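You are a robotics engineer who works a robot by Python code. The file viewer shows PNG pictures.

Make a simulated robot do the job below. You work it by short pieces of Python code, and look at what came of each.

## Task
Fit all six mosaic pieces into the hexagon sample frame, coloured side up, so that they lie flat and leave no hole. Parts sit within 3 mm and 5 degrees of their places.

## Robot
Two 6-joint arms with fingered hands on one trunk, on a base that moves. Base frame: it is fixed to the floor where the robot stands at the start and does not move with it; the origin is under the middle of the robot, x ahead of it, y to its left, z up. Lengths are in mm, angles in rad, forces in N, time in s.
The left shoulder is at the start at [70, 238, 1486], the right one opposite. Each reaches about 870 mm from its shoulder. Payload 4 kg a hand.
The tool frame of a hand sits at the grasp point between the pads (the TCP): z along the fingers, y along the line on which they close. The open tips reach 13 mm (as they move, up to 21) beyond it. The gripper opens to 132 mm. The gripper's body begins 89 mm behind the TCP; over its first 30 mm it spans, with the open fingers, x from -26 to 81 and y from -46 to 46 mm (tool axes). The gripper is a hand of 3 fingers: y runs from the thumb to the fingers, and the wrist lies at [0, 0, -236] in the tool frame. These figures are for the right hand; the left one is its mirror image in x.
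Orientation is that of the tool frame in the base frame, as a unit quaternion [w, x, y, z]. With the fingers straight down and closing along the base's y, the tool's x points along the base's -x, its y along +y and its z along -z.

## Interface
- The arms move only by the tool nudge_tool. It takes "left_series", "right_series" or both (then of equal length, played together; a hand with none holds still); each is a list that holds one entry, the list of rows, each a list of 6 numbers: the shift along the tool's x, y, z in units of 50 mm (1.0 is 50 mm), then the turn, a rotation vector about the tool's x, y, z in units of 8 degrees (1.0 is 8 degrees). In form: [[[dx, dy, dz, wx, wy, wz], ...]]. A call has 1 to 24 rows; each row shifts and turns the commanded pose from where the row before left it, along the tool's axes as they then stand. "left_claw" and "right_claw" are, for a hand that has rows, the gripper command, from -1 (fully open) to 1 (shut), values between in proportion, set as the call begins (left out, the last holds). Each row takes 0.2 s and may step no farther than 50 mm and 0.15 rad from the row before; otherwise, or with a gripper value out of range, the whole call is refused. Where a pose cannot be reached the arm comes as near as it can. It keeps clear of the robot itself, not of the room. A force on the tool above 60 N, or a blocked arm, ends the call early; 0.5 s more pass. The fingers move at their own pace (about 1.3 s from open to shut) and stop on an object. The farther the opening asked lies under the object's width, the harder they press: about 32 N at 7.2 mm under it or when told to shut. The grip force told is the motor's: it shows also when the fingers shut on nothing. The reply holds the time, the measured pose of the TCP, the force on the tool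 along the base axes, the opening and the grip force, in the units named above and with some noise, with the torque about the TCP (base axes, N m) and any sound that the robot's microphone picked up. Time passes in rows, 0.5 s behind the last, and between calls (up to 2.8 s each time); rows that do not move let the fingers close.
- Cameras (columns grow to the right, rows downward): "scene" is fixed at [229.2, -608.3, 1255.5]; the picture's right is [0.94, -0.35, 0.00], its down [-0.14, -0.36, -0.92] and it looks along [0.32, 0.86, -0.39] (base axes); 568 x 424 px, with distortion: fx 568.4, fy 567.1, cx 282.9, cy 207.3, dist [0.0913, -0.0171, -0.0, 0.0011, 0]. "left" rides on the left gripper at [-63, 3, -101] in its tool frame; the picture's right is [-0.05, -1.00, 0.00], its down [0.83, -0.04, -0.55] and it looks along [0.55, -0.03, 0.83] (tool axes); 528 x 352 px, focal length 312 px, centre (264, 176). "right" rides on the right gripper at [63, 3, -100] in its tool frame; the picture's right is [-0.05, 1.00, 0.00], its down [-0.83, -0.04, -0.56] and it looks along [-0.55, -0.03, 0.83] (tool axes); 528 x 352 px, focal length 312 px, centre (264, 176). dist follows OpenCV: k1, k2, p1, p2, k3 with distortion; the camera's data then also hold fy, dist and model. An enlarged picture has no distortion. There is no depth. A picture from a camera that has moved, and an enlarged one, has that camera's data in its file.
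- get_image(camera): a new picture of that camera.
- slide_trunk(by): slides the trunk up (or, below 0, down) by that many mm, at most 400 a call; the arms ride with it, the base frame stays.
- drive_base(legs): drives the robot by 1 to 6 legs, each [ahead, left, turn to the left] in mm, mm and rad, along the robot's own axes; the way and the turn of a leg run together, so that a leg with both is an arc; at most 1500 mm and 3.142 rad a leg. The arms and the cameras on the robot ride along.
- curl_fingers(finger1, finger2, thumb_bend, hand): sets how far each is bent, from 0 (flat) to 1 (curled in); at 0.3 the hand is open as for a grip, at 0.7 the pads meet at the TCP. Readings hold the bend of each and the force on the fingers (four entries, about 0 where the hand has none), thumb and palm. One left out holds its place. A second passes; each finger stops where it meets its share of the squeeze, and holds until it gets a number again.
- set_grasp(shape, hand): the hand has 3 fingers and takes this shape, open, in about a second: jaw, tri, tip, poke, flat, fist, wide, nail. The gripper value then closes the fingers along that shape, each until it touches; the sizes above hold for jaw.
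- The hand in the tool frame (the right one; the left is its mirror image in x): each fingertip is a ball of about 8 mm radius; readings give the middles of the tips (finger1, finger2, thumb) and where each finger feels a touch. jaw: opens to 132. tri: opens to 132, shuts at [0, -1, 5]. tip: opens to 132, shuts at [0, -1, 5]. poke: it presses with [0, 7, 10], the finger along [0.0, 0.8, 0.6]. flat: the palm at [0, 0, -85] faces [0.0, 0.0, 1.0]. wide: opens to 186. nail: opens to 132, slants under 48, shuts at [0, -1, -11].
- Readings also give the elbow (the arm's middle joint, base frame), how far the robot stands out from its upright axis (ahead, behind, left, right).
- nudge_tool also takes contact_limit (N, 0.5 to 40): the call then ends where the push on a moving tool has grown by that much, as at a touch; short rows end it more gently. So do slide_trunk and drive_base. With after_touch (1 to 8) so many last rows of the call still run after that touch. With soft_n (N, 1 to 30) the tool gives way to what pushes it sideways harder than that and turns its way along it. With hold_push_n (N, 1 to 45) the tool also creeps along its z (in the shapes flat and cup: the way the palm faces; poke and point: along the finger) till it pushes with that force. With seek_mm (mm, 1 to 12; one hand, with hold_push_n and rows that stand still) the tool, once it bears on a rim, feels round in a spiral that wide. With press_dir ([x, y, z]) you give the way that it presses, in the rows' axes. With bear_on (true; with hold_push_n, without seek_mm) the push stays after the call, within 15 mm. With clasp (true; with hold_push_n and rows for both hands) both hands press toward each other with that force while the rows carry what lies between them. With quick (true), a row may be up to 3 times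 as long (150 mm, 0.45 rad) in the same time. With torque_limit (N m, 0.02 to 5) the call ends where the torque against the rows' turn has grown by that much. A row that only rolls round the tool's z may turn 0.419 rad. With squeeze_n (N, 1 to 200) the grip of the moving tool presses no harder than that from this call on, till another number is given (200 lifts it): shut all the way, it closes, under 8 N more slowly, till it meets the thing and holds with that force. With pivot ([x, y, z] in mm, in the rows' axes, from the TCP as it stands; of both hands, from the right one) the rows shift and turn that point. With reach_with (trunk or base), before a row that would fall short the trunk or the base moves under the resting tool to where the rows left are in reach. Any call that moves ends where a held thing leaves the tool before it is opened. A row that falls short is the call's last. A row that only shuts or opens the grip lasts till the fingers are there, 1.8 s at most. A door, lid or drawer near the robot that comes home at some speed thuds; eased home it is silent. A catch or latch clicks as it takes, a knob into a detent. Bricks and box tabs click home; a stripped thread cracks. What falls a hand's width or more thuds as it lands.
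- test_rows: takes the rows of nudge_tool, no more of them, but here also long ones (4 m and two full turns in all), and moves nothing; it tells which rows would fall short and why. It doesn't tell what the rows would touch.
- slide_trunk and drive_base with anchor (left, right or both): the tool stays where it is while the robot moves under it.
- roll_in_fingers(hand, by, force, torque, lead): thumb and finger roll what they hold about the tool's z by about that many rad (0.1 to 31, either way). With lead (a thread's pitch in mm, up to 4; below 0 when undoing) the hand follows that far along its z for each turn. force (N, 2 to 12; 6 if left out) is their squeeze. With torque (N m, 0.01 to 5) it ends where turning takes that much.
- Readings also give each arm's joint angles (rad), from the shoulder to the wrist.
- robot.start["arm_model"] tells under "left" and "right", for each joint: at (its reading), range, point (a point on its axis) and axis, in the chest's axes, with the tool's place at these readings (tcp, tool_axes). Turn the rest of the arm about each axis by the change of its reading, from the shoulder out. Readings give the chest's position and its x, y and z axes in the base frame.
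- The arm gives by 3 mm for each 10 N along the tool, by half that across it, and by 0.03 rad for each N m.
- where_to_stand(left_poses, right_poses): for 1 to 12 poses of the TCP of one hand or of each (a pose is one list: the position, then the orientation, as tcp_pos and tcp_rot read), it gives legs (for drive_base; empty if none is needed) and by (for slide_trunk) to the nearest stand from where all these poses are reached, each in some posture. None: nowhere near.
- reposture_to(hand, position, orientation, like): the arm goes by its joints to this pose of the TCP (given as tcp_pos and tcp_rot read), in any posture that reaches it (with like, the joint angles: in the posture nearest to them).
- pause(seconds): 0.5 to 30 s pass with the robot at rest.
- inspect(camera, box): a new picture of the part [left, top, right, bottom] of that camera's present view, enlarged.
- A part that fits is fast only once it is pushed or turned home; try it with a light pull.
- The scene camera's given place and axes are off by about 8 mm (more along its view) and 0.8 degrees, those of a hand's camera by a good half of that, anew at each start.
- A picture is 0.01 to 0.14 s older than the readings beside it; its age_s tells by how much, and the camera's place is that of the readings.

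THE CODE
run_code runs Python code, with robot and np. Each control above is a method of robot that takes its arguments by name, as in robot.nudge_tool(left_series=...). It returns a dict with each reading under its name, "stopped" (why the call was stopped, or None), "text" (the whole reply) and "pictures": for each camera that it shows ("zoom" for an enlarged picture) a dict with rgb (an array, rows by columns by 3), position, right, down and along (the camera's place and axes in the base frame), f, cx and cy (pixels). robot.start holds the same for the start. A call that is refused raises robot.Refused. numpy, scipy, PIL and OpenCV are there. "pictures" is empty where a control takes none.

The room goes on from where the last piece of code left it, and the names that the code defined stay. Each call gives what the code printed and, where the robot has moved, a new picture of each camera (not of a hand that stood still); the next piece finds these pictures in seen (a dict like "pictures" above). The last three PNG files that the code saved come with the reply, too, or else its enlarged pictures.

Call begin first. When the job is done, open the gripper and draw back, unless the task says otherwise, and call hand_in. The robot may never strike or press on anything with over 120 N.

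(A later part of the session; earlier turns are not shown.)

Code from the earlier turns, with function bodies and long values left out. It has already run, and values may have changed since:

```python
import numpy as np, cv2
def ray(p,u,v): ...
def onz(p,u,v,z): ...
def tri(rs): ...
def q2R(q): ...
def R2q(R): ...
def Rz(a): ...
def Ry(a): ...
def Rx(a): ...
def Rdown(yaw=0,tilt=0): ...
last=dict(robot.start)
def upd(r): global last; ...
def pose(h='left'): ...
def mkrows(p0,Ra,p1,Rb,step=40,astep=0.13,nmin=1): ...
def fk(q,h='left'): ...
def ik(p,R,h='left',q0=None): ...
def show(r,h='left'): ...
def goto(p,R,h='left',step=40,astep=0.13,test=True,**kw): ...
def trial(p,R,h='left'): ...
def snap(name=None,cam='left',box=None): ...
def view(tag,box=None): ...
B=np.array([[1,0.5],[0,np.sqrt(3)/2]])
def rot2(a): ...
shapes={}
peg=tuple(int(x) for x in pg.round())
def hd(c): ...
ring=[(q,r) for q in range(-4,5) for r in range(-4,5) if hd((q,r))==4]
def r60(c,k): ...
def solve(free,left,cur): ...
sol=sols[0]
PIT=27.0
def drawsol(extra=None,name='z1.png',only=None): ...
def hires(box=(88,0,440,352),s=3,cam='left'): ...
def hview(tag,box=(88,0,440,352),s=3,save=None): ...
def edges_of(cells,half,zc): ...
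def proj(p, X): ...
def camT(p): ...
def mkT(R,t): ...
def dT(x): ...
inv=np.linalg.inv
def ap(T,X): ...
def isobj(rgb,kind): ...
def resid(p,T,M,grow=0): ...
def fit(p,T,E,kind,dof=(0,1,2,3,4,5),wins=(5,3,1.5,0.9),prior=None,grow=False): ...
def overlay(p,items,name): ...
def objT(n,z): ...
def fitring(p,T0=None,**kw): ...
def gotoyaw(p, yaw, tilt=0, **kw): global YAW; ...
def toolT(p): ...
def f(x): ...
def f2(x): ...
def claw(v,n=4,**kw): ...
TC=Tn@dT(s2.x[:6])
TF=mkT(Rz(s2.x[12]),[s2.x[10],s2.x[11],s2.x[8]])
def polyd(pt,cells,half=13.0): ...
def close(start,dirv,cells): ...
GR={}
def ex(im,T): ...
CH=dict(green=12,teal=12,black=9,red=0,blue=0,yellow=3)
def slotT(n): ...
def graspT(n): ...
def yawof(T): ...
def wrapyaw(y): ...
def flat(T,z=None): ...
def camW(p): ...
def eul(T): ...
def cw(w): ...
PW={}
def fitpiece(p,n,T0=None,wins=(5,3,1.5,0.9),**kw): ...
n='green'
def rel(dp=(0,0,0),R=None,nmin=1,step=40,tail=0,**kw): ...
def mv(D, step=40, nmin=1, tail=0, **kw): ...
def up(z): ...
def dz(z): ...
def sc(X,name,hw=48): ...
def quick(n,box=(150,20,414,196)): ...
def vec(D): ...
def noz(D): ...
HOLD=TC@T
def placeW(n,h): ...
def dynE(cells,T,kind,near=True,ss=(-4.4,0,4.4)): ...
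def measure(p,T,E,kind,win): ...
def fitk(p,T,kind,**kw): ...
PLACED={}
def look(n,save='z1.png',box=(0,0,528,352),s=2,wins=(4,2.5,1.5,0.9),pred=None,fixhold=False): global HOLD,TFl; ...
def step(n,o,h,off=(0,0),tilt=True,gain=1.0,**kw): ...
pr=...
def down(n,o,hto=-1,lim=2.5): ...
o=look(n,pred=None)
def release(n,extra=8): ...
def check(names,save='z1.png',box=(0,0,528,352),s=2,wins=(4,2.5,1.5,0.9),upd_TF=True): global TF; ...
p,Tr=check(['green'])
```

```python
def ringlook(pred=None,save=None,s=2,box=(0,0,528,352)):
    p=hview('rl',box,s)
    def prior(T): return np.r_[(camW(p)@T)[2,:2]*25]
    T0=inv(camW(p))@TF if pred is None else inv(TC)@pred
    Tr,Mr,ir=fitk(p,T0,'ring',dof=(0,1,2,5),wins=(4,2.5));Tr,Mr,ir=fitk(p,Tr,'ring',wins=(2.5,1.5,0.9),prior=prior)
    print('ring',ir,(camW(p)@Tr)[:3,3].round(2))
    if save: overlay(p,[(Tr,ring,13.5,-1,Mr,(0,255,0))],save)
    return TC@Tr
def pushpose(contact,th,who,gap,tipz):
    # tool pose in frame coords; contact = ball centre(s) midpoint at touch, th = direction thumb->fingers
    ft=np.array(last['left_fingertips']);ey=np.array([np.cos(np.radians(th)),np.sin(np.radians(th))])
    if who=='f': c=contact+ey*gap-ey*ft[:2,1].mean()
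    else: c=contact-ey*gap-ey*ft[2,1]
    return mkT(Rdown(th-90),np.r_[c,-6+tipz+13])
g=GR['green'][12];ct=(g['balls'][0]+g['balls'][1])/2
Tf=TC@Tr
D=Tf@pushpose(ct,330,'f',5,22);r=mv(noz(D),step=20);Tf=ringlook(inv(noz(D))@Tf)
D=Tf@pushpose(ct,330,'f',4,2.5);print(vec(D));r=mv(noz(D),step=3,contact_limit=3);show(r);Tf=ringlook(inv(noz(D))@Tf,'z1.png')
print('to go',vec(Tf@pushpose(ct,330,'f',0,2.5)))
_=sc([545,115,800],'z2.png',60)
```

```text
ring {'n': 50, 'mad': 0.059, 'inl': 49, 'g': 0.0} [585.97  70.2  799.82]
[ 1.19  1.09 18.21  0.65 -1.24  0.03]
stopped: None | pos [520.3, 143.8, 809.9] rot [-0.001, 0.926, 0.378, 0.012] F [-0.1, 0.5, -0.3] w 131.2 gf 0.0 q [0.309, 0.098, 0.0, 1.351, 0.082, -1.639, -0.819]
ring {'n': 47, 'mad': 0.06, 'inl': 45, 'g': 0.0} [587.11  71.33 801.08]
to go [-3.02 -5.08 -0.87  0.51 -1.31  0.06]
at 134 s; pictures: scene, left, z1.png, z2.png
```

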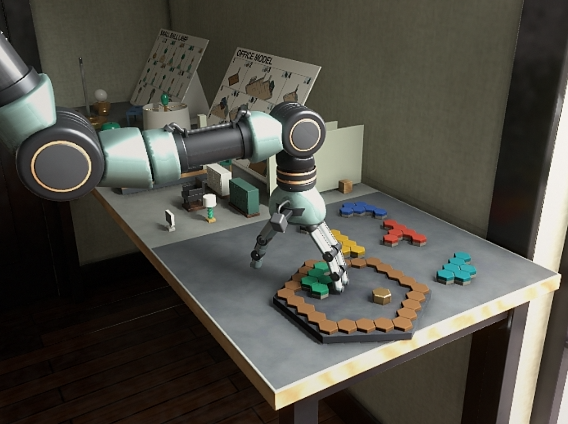

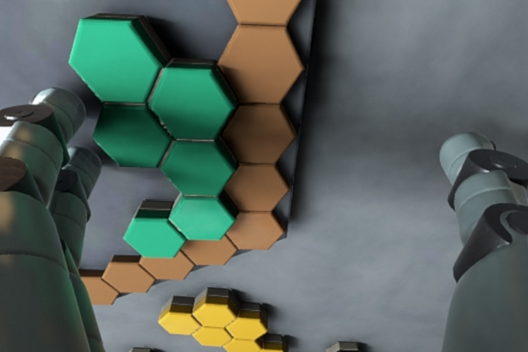

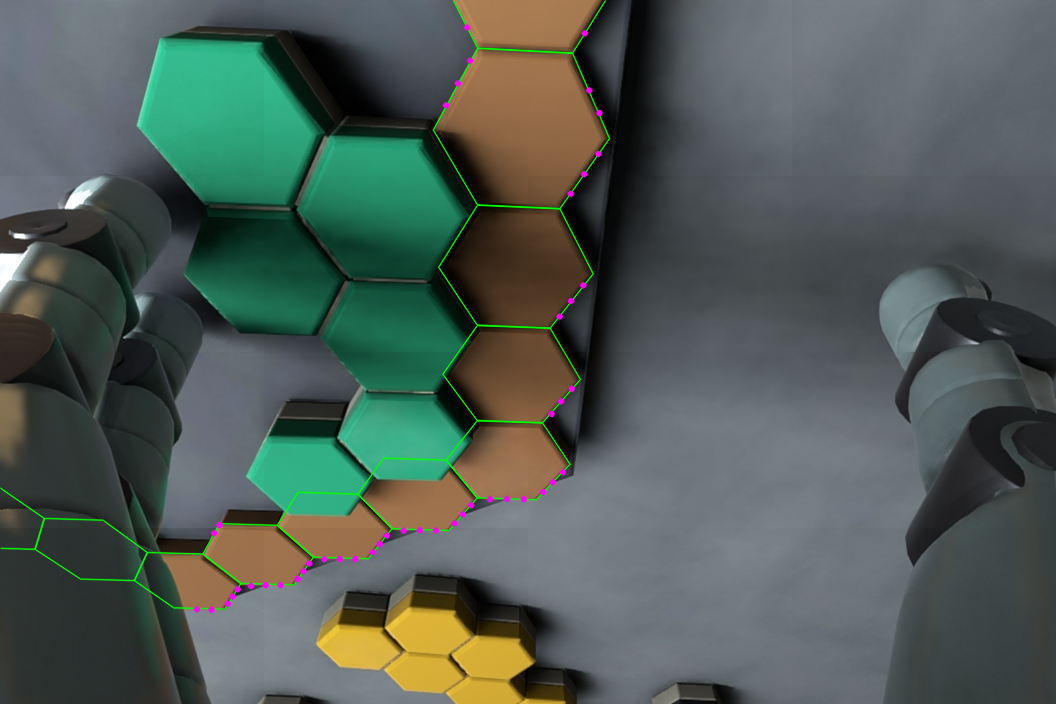

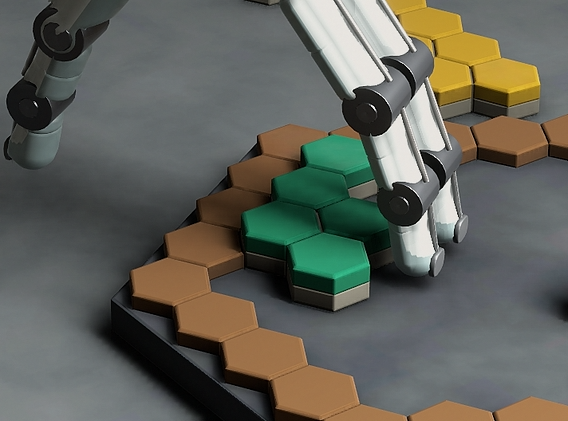

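```python
D=noz(Tf@pushpose(ct,330,'f',3,2.5));D[0,3]*=0.8;r=mv(D,tail=1);Tf=ringlook(inv(D)@Tf);print('to go',vec(Tf@pushpose(ct,330,'f',0,2.5)))
D=noz(Tf@pushpose(ct,330,'f',-3.0,2.5));print(vec(D));r=mv(D,step=0.4,contact_limit=2);show(r);print(r['left_finger forces'],r.get('left_touch'))
p,Tr=check(['green'],upd_TF=False);Tf=TC@Tr;print('to go',vec(Tf@pushpose(ct,330,'f',0,2.5)))
```

```text
ring {'n': 47, 'mad': 0.065, 'inl': 45, 'g': 0.0} [585.43  70.87 800.06]
to go [-0.49 -3.2   0.51  0.52 -1.34  0.05]
[-0.49 -6.2   0.48  0.    0.    0.05]
stopped: None | pos [510.2, 146.8, 810.0] rot [-0.002, 0.926, 0.377, 0.013] F [0.1, -1.0, -0.4] w 131.2 gf 0.0 q [0.284, 0.108, 0.0, 1.388, 0.093, -1.649, -0.819]
[0.1, 0.2, 0.0, 0.1, 0.0, 0.0] None
ring {'n': 46, 'mad': 0.063, 'inl': 46, 'g': 0.0} [584.44  70.82 800.77] [-15.76   0.01   0.03]
green flat fit [ 0.69  0.14 -0.05] {'n': 36, 'mad': 0.099, 'inl': 35, 'g': 0.0} | free [ 0.8   0.11 -0.12  0.26  0.28  0.03] 0.081
to go [ 0.1   2.82 -0.2   0.38 -1.46  0.07]
at 139 s; pictures: scene, left, z1.png
```

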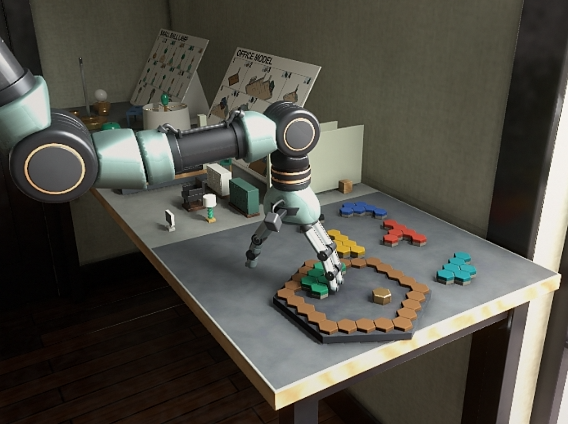

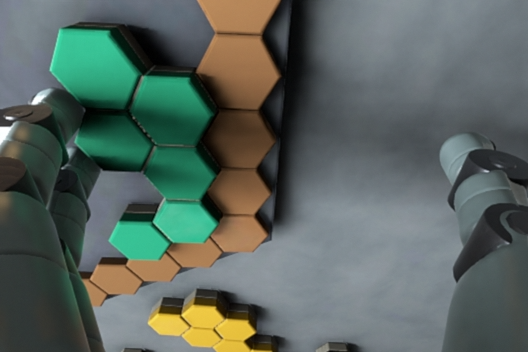

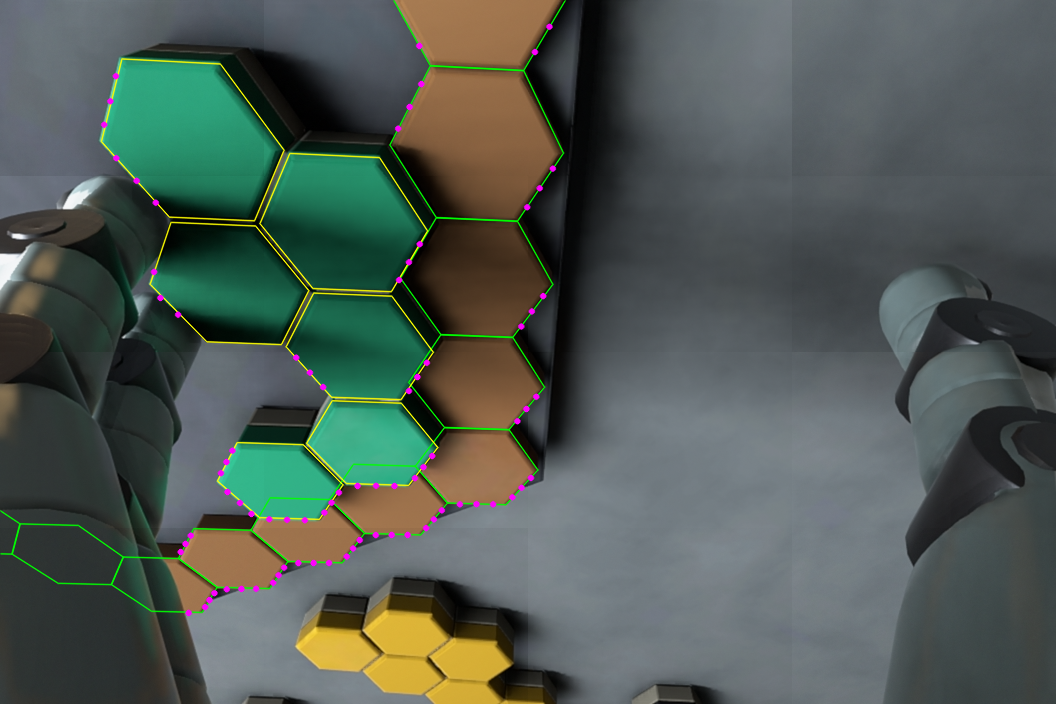

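```python
r=mv(mkT(np.eye(3),[0.8,-3,0]),step=0.3,contact_limit=2);show(r);print(r['left_finger forces'],r.get('left_touch'))
p,Tr=check(['green'],upd_TF=False);Tf=TC@Tr;print('to go',vec(Tf@pushpose(ct,330,'f',0,2.5)))
```

```text
stopped: stopped in row 11 (left hand): the force on the tool changed by as much as was asked; the commanded pose now lies on the row's line, as far along as the tool got | pos [510.6, 147.7, 810.5] rot [-0.002, 0.926, 0.377, 0.013] F [1.6, -2.0, 0.6] w 131.2 gf 0.0 q [0.283, 0.113, 0.0, 1.391, 0.098, -1.651, -0.819]
[1.7, 0.7, 0.0, 0.0, 0.0, 0.0] [[-8.7, 67.9, 3.7], [8.4, 67.7, 5.0], None]
ring {'n': 45, 'mad': 0.073, 'inl': 44, 'g': 0.0} [584.83  69.45 800.43] [-15.77  -0.04  -0.  ]
green flat fit [-0.32 -0.47 -0.08] {'n': 36, 'mad': 0.106, 'inl': 33, 'g': 0.0} | free [-0.26 -0.48 -0.13  0.22  0.26 -0.01] 0.078
to go [-1.29  4.35  0.82  0.32 -1.44  0.07]
at 142 s; pictures: scene, z1.png
```

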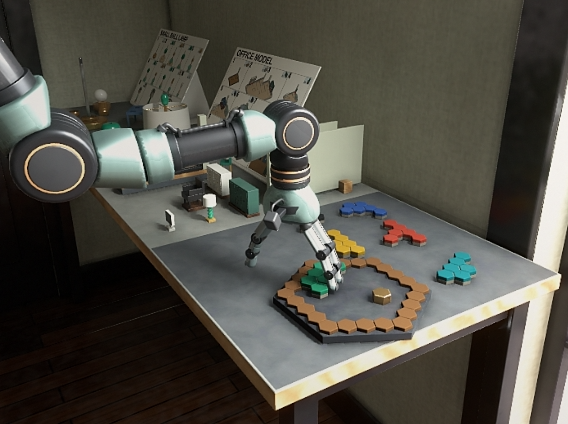

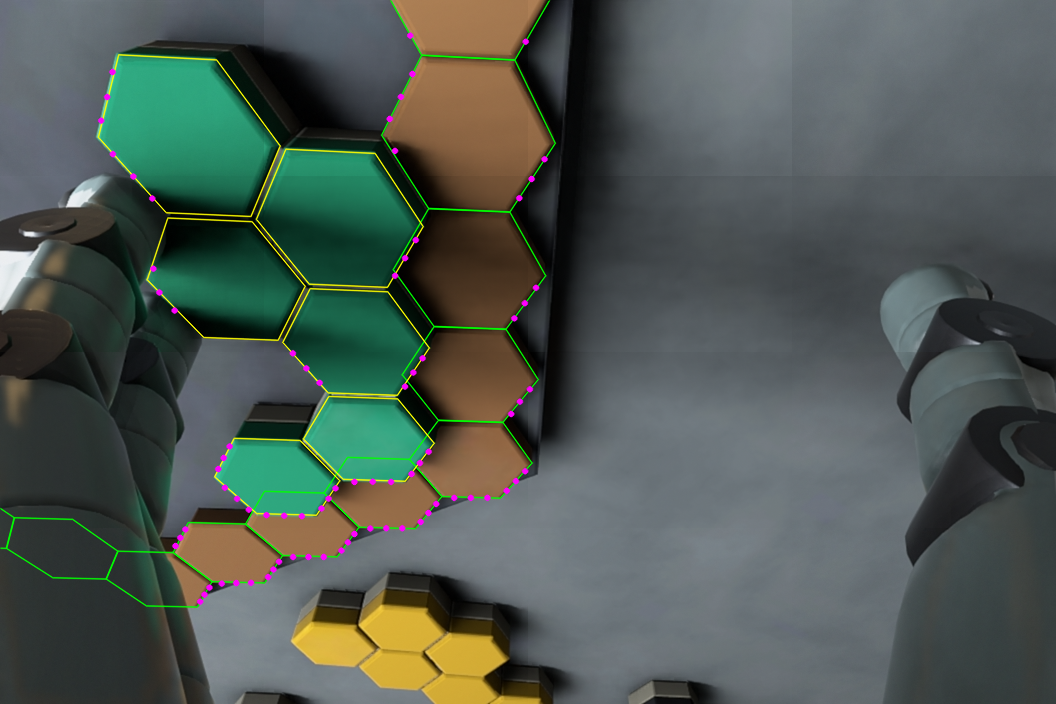

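```python
r=mv(mkT(np.eye(3),[0,4,0]),nmin=2);r=mv(dz(-15),step=5);r=mv(dz(-55))
for zc in (1215,1240):
  for z in (795,850,880):
    q,e=ik(np.array([781-145,81+150,z-zc]),Rdown(34));print(zc,z,q.round(2),round(e,1))
r=gotoyaw([590,100,890],-50);show(r)
r=upd(robot.drive_base(legs=[[140,-12,0]]));print(r['stopped'],r['robot x, y, heading'],r['left_tcp_pos'])
```

```text
1215 795 [ 0.81 -0.01  0.    0.89 -0.01 -1.71  2.17] 0.0
1215 850 [ 0.84 -0.01  0.    1.01 -0.01 -1.86  2.17] 0.0
1215 880 [ 0.87 -0.01  0.    1.06 -0.01 -1.93  2.17] 0.0
1240 795 [ 0.81 -0.01  0.    0.81 -0.01 -1.63  2.17] 0.0
1240 850 [ 0.82 -0.01  0.    0.97 -0.01 -1.79  2.17] 0.0
1240 880 [ 0.85 -0.01  0.    1.02 -0.01 -1.87  2.17] 0.0
stopped: None | pos [591.3, 100.1, 890.8] rot [0.0, 0.421, 0.907, -0.002] F [0.1, -0.2, -0.3] w 131.4 gf 0.1 q [0.593, 0.003, 0.0, 1.18, 0.007, -1.773, 0.7]
None [142.1, -152.7, -0.0] [729.3, 88.3, 890.5]
at 150 s; pictures: scene, right, left
```

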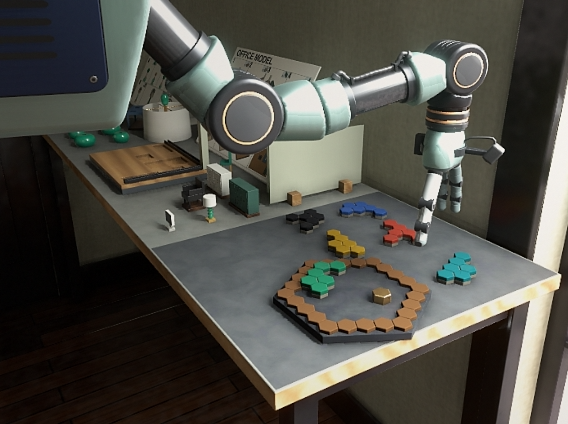

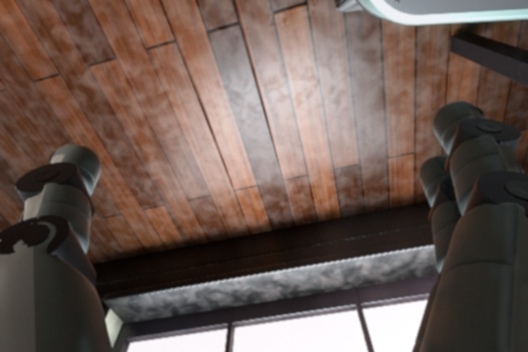

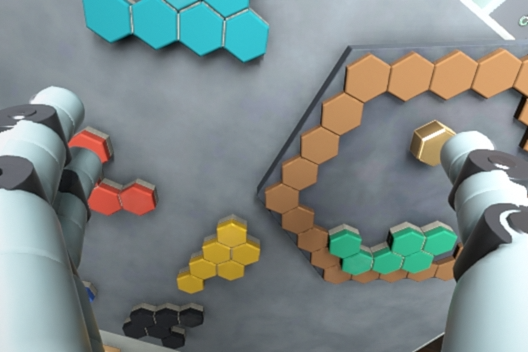

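```python
def plook(n,T0=None,save=None,box=(88,0,440,264),s=2,wins=(6,4,2.5,1.5,0.9)):
    p=hview('pk',box,s);T=inv(camW(p))@PW[n] if T0 is None else inv(TC)@T0
    def prior(T): return np.r_[(camW(p)@T)[2,:2]*25]
    T,M,i=fitk(p,T,n,dof=(0,1,5),wins=wins[:2]);T,M,i=fitk(p,T,n,wins=wins[2:],prior=prior)
    W=camW(p)@T;print(n,i,W[:3,3].round(2),eul(W))
    if save: overlay(p,[(T,shapes[n],13,-1.4,M,(255,255,0))],save)
    return TC@T,W,i
n='teal';G=PW[n]@graspT(n)
r=gotoyaw([755,85,868],0);show(r)
r=upd(robot.slide_trunk(by=-90,anchor='left'));show(r);print(r['chest position'])
r=gotoyaw([G[0,3],G[1,3],845],wrapyaw(yawof(G)),left_claw=cw(GR[n][CH[n]]['w']+16));show(r)
Tp,W,i=plook(n,save='z1.png')
```

```text
stopped: None | pos [755.8, 85.2, 869.2] rot [-0.002, 0.0, 1.0, 0.0] F [-1.2, -0.9, 0.2] w 131.4 gf 0.0 q [0.696, -0.003, 0.0, 0.939, -0.003, -1.637, 1.574]
stopped: None | pos [755.2, 86.4, 868.7] rot [-0.002, 0.0, 1.0, 0.0] F [-1.0, -0.2, -0.4] w 131.4 gf 0.0 q [0.731, -0.003, 0.0, 1.164, -0.002, -1.895, 1.573]
[140.2, -151.3, 1253.9]
stopped: None | pos [781.9, 80.1, 845.6] rot [0.001, -0.297, 0.955, -0.002] F [-0.3, 0.0, 0.4] w 64.5 gf 3.1 q [0.817, -0.01, 0.0, 0.937, -0.003, -1.751, 2.183]
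teal {'n': 30, 'mad': 0.028, 'inl': 30, 'g': 0.0} [820.36 124.41 793.45] [-25.68   0.06   0.01]
at 156 s; pictures: scene, right, left, z1.png
```

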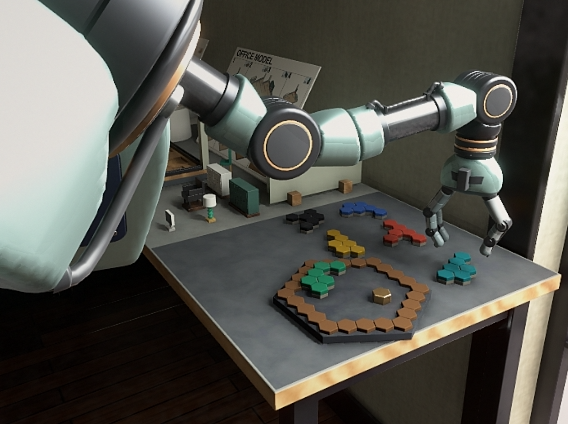

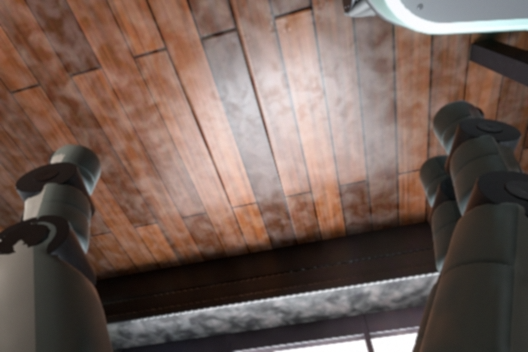

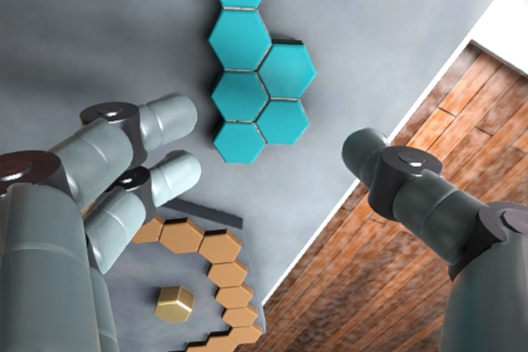

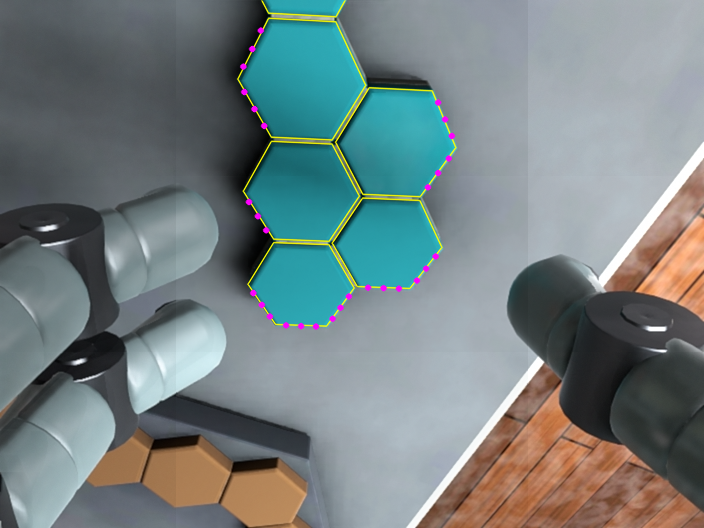

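```python
def approach(n,Tp,hg=2.5):
    D=Tp@up(16)@graspT(n);r=mv(D,step=12,tail=1);Tp,W,i=plook(n,inv(D)@Tp,wins=(4,3,2,1.5,0.9))
    for it in range(5):
        D=Tp@up(hg)@graspT(n);print('to go',vec(D))
        if it and np.hypot(*D[:2,3])<1.0 and abs(D[2,3])<0.45: break
        D=noz(D)
        if it: D[:3,3]*=0.75
        r=mv(D,step=4,tail=1);Tp,W,i=plook(n,inv(D)@Tp,wins=(3,2,1.5,1.2,0.9))
        if r['stopped']: show(r);break
    return Tp
def grip(n,Tp,sq=10):
    global HOLD
    r=claw(1,n=8,squeeze_n=sq);show(r);print(r['left_finger forces'],r.get('left_touch'))
    r=mv(dz(-30),step=5,tail=2);show(r);print(r['left_finger forces'],r.get('left_touch'),r.get('left_mean force'))
    p=hview('hold',(88,0,440,290),3);T,M,i=fitk(p,inv(TC)@Tp,n,wins=(3,2,1.5,0.9));HOLD=TC@T
    print(i,'hold vs plan',vec(inv(graspT(n))@inv(HOLD)));overlay(p,[(T,shapes[n],13,-1.4,M,(255,255,0))],'z1.png')
    _=sc(pose()[0],'z2.png')
Tp=approach(n,Tp);grip(n,Tp)
```

```text
teal {'n': 34, 'mad': 0.044, 'inl': 34, 'g': 0.0} [819.48 124.31 794.04] [-25.73   0.16  -0.03]
to go [ 1.21 -0.84 11.03  0.19  0.46  0.17]
teal {'n': 32, 'mad': 0.046, 'inl': 32, 'g': 0.0} [819.07 124.64 794.65] [-25.58   0.17  -0.07]
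to go [-1.48 -0.12  0.6   0.22  0.51 -0.34]
teal {'n': 33, 'mad': 0.043, 'inl': 33, 'g': 0.0} [819.93 124.37 794.86] [-25.62   0.16  -0.04]
to go [-0.62 -0.56 -0.39  0.32  0.51  0.17]
stopped: None | pos [780.9, 84.7, 796.9] rot [0.001, -0.297, 0.955, 0.004] F [-0.5, 0.5, -0.5] w 36.7 gf 8.7 q [0.813, -0.007, 0.0, 0.791, -0.01, -1.6, 2.178]
[3.8, 3.8, 0.0, 0.0, 7.3, 0.0] [[-9.3, 19.8, 5.2], [9.0, 20.3, 5.7], [-1.3, -20.7, 4.2]]
stopped: None | pos [781.1, 83.8, 827.6] rot [0.001, -0.297, 0.955, 0.004] F [0.2, 0.2, -0.2] w 36.7 gf 10.3 q [0.813, -0.007, 0.0, 0.885, -0.01, -1.696, 2.178]
[4.3, 4.3, 0.0, 0.0, 8.3, 0.0] [[-9.0, 20.4, 5.2], [8.8, 19.6, 4.7], [-1.1, -21.5, 3.1]] [-0.57, -0.09, -0.43]
{'n': 31, 'mad': 0.044, 'inl': 30, 'g': 0.0} hold vs plan [ 0.86  0.15 -2.16 -0.79 -1.67  0.04]
at 165 s; pictures: scene, left, z1.png, z2.png
```

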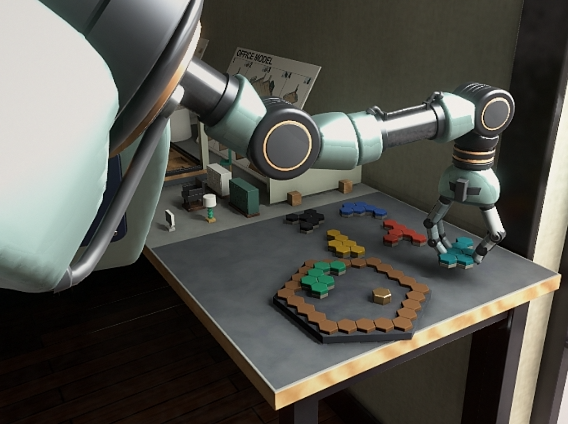

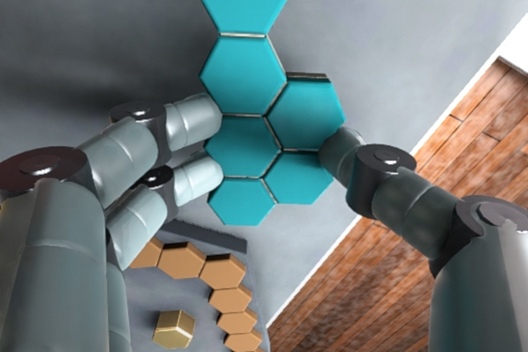

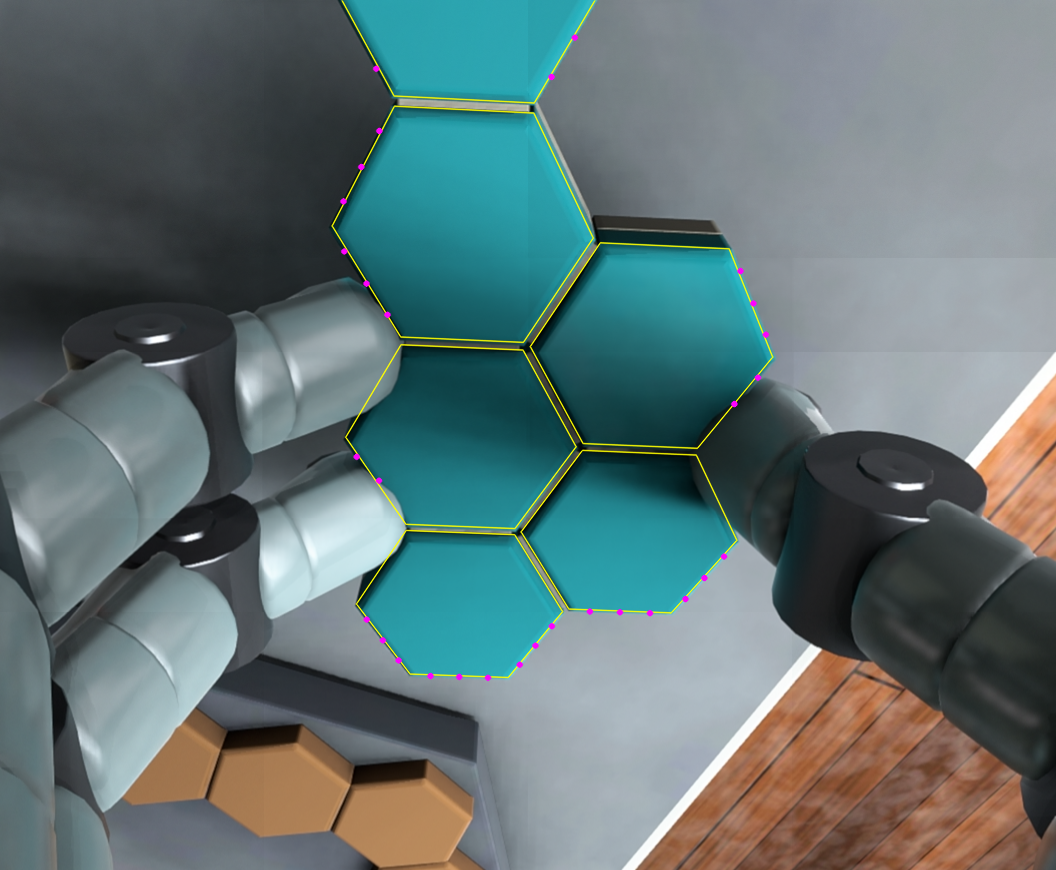

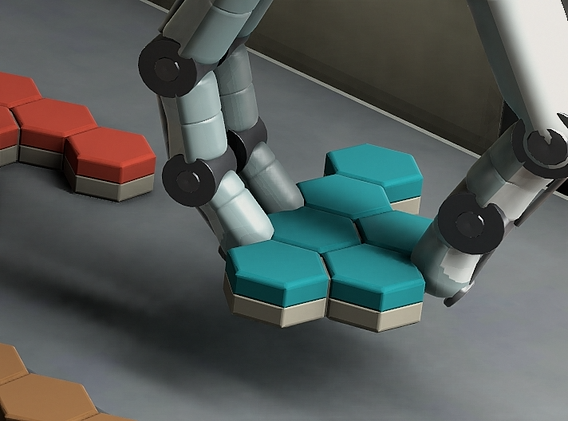

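```python
r=upd(robot.slide_trunk(by=90));show(r)
r=gotoyaw([720,100,880],-60,step=25,astep=0.1);show(r)
G=placeW(n,42)
r=gotoyaw(G[:3,3],wrapyaw(yawof(G)),step=25,astep=0.1);show(r)
o=look(n,None);pr=step(n,o,24);o=look(n,pred=pr)
_=sc(pose()[0],'z2.png',60)
```

```text
stopped: None | pos [782.2, 82.8, 916.0] rot [0.001, -0.297, 0.955, 0.004] F [0.1, -0.8, -0.6] w 36.7 gf 10.7 q [0.815, -0.009, 0.0, 0.89, -0.012, -1.702, 2.178]
stopped: None | pos [720.1, 102.6, 881.6] rot [0.0, 0.501, 0.865, -0.002] F [-0.5, 0.3, -1.2] w 36.7 gf 10.0 q [0.553, 0.035, 0.0, 1.223, 0.033, -1.775, 0.511]
stopped: None | pos [624.9, 118.5, 851.6] rot [0.0, 0.991, -0.137, 0.0] F [0.1, 0.5, -2.0] w 36.4 gf 9.9 q [0.23, 0.091, 0.0, 1.597, 0.093, -1.826, -1.841]
piece {'n': 31, 'mad': 0.04, 'inl': 30, 'g': 0.0} slip [-0.1  -0.07 -0.4  -0.19 -0.07  0.01]
ring {'n': 23, 'mad': 0.053, 'inl': 23, 'g': 0.0} [581.08  72.81 800.13] [-15.73  -0.13   0.17]
>> piece vs slot (z = height over floor) [-2.75 -1.16 40.29 -1.87  0.21  0.04]
move [-2.28 -1.89 16.62 -0.75 -1.72  0.03]
piece {'n': 31, 'mad': 0.044, 'inl': 29, 'g': 0.0} slip [ 0.21  0.1   0.33  0.06  0.18 -0.12]
ring {'n': 29, 'mad': 0.061, 'inl': 27, 'g': 0.0} [581.06  72.34 800.65] [-15.51   0.07   0.07]
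>> piece vs slot (z = height over floor) [ 0.64 -0.29 23.08 -0.48  0.2  -0.08]
at 178 s; pictures: scene, right, left, z1.png, z2.png
```

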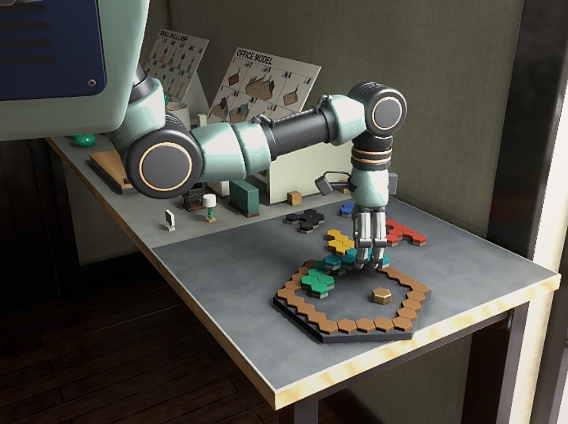

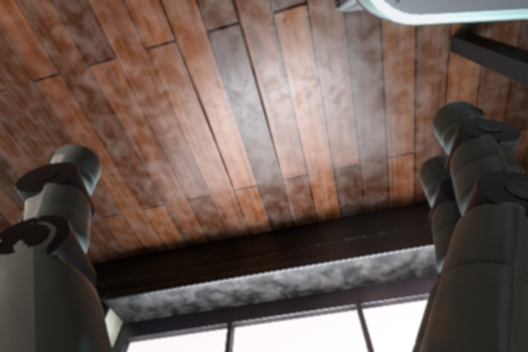

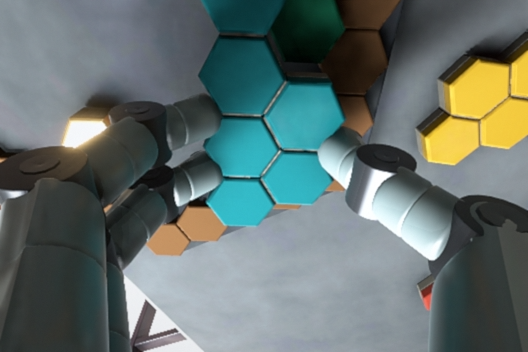

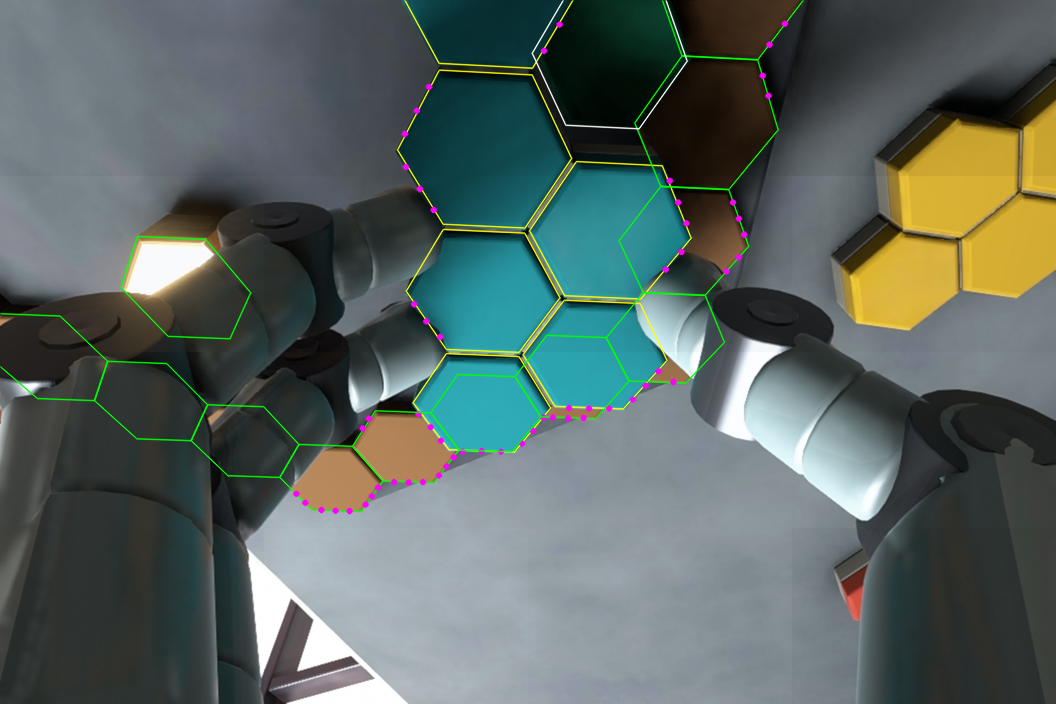

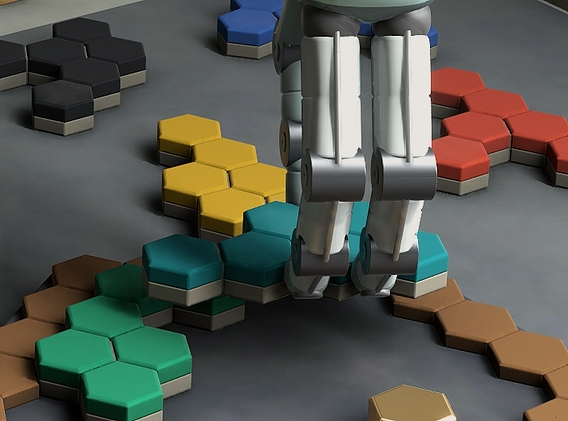

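```python
def align(n,o,h,tol=0.4,off=(0,0),nmax=5,tilt=False,**kw):
    offp=rot2(-60*sol[n][0])@np.array(off)
    for it in range(nmax+1):
        e=o['E'][:2,3]-offp;ez=o['E'][2,3]-h;ea=vec(o['E'])[5]
        if (np.hypot(*e)<tol and abs(ez)<1.2 and abs(ea)<0.35) or it==nmax: break
        g=0.45 if np.hypot(*e)<1.5 else 0.8
        keep=rot2(60*sol[n][0])@(e*(1-g))+np.array(off)
        pr=step(n,o,h if abs(ez)>0.8 else o['E'][2,3],off=keep,tilt=tilt and it==0,**kw);o=look(n,None,pred=pr,wins=(3,2,1.5,0.9))
        if last['stopped']: break
    return o
o=align(n,o,16.5)
r=down(n,o,hto=8.5);o=look(n,pred=None);print(last['left_mean force'])
_=sc(pose()[0],'z2.png',60)
```

```text
move [ 0.18  0.22  6.58  0.    0.   -0.09]
piece {'n': 30, 'mad': 0.041, 'inl': 29, 'g': 0.0} slip [-0.03  0.01  0.02 -0.02 -0.09  0.08]
ring {'n': 36, 'mad': 0.054, 'inl': 34, 'g': 0.0} [581.91  71.82 799.7 ] [-15.43   0.15   0.27]
>> piece vs slot (z = height over floor) [ 0.84 -0.24 16.29 -0.68  0.26 -0.07]
move [ 0.09  0.37  0.    0.    0.   -0.08]
piece {'n': 31, 'mad': 0.042, 'inl': 30, 'g': 0.0} slip [-0.04 -0.01  0.05  0.05 -0.03  0.04]
ring {'n': 36, 'mad': 0.057, 'inl': 34, 'g': 0.0} [581.9   71.83 799.79] [-15.43   0.17   0.27]
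>> piece vs slot (z = height over floor) [ 0.82 -0.26 16.31 -0.64  0.24 -0.04]
move [ 0.08  0.37  0.    0.    0.   -0.04]
piece {'n': 31, 'mad': 0.044, 'inl': 29, 'g': 0.0} slip [ 0.2   0.06 -0.06 -0.1   0.27 -0.21]
ring {'n': 37, 'mad': 0.062, 'inl': 35, 'g': 0.0} [581.36  72.57 801.36] [-15.37   0.32   0.32]
>> piece vs slot (z = height over floor) [-0.49 -0.34 16.09 -0.88  0.59 -0.31]
move [-0.26 -0.17  0.    0.    0.   -0.32]
piece {'n': 31, 'mad': 0.047, 'inl': 28, 'g': 0.0} slip [-0.11 -0.01 -0.04 -0.01 -0.15  0.11]
ring {'n': 39, 'mad': 0.07, 'inl': 37, 'g': 0.0} [581.2   71.17 801.49] [-15.51   0.1    0.25]
>> piece vs slot (z = height over floor) [-0.1   0.51 16.34 -0.59  0.27  0.4 ]
move [ 0.2  -0.09 -0.01  0.    0.    0.39]
piece {'n': 32, 'mad': 0.036, 'inl': 30, 'g': 0.0} slip [-0.01 -0.03  0.17  0.15  0.01  0.01]
ring {'n': 36, 'mad': 0.065, 'inl': 34, 'g': 0.0} [581.25  72.21 800.96] [-15.57   0.21   0.11]
>> piece vs slot (z = height over floor) [ 0.91 -0.14 16.32 -0.43  0.25 -0.1 ]
stopped: None | pos [624.3, 120.7, 818.9] rot [0.004, 0.991, -0.136, -0.014] F [-0.1, -1.0, -1.2] w 36.4 gf 9.9 q [0.236, 0.091, 0.0, 1.489, 0.093, -1.752, -1.848]
[4.4, 4.3, 0.0, 0.1, 8.6, 0.0] [[-9.8, 20.2, 4.9], [9.8, 20.0, 4.5], [0.1, -20.1, 4.8]]
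piece {'n': 31, 'mad': 0.047, 'inl': 30, 'g': 0.0} slip [-0.06  0.07 -0.36 -0.34 -0.1   0.07]
ring {'n': 40, 'mad': 0.054, 'inl': 38, 'g': 0.0} [581.97  72.26 801.17] [-15.56   0.23   0.14]
>> piece vs slot (z = height over floor) [ 0.29  0.26  7.37 -0.79  0.18 -0.04]
[0.07, 0.21, -0.73]
at 186 s; pictures: scene, left, z1.png, z2.png
```

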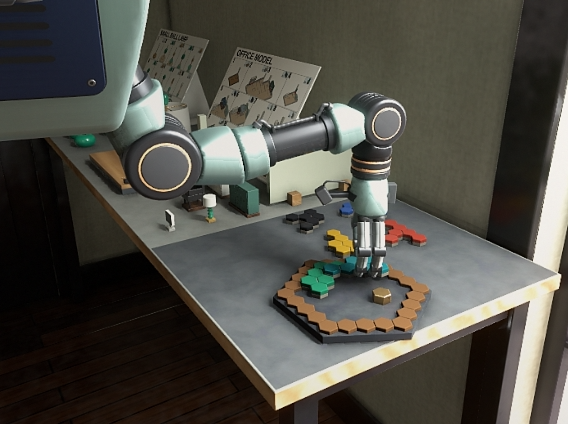

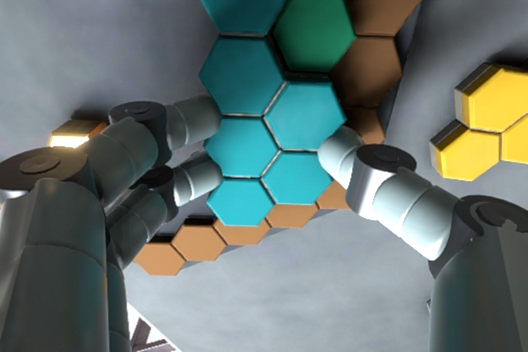

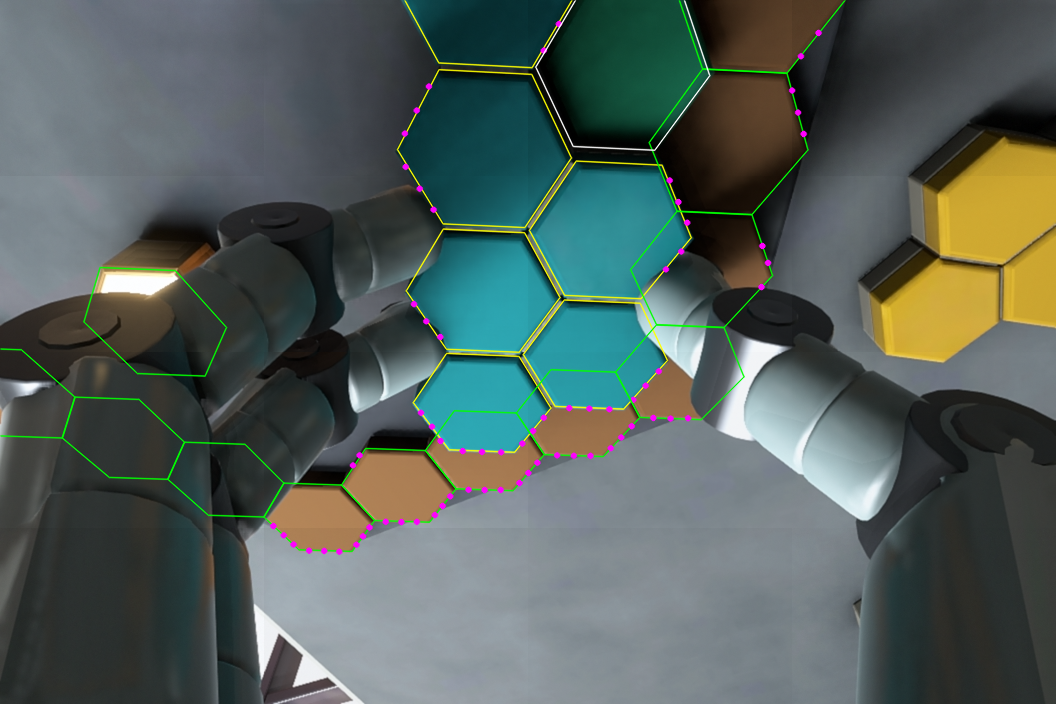

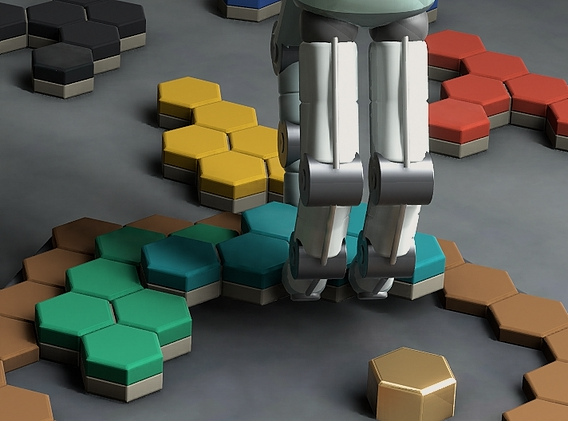

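```python
r=down(n,o,hto=0);o=look(n,pred=None);print(last['left_mean force'])
_=sc(pose()[0],'z2.png',60)
```

```text
stopped: stopped in row 9 (left hand): the force on the tool changed by as much as was asked; the commanded pose now lies on the row's line, as far along as the tool got | pos [623.4, 119.5, 813.7] rot [0.003, 0.991, -0.136, -0.014] F [0.7, -0.7, 0.0] w 36.1 gf 10.3 q [0.236, 0.087, 0.0, 1.473, 0.087, -1.737, -1.85]
[4.8, 4.2, 0.1, 0.0, 9.8, 0.1] [[-8.6, 19.6, 4.5], [9.1, 20.4, 4.3], [0.1, -22.3, 5.1]]
piece {'n': 32, 'mad': 0.049, 'inl': 30, 'g': 0.0} slip [-0.33  0.11  0.88  0.63 -1.12  0.07]
ring {'n': 41, 'mad': 0.041, 'inl': 39, 'g': 0.0} [580.57  71.78 800.65] [-15.54   0.18   0.12]
>> piece vs slot (z = height over floor) [-0.76 -0.11  2.97 -0.11 -0.98  0.02]
[-0.02, -0.48, -0.12]
at 189 s; pictures: scene, left, z1.png, z2.png
```

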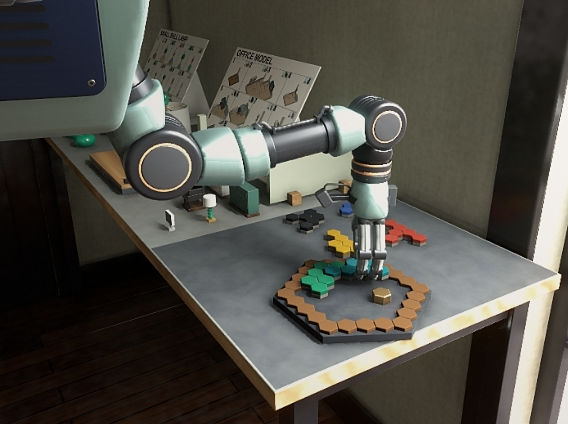

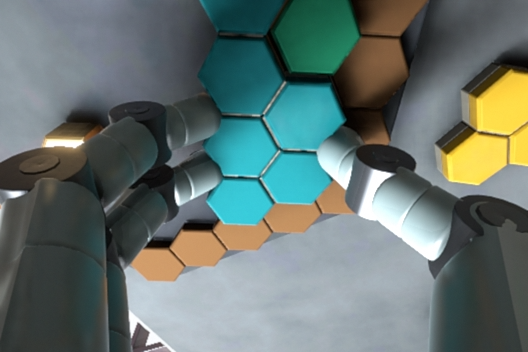

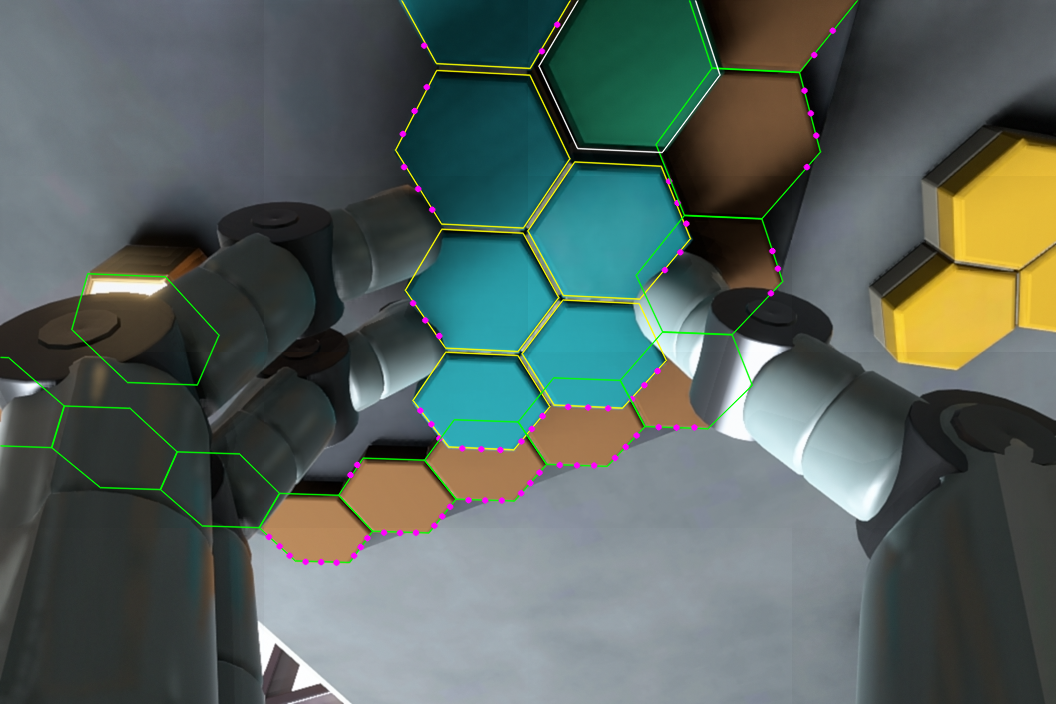

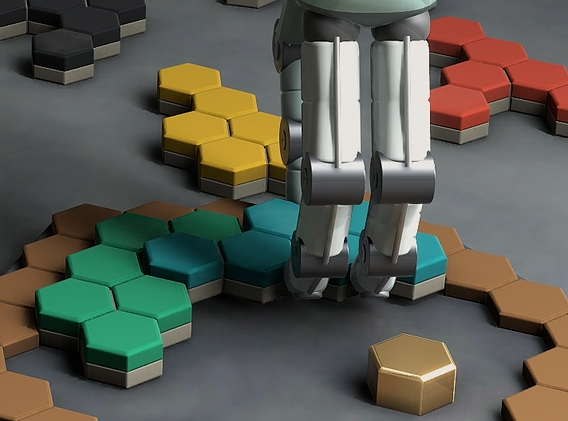

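```python
release(n)
r=mv(dz(-20),step=5);r=mv(mkT(np.eye(3),[-25,0,-50]),left_claw=-1)
p,Tr=check(['green','teal'])
_=sc([590,115,800],'z2.png',60)
```

```text
stopped: None | pos [623.3, 119.8, 813.8] rot [0.004, 0.991, -0.136, -0.014] F [0.2, 0.1, -0.2] w 48.7 gf 0.1 q [0.236, 0.087, 0.0, 1.473, 0.089, -1.738, -1.85]
ring {'n': 74, 'mad': 0.081, 'inl': 64, 'g': 0.0} [582.64  72.72 797.47] [-15.71  -0.14  -0.11]
green flat fit [ 0.1   0.05 -0.33] {'n': 24, 'mad': 0.098, 'inl': 20, 'g': 0.0} | free [ 0.49 -0.11  0.72  0.3   1.44  0.02] 0.027
teal flat fit [-1.36 -0.25  0.3 ] {'n': 31, 'mad': 0.066, 'inl': 25, 'g': 0.0} | free [-0.96  0.27  1.57  1.15  0.48  0.21] 0.068
at 193 s; pictures: scene, left, z1.png, z2.png
```

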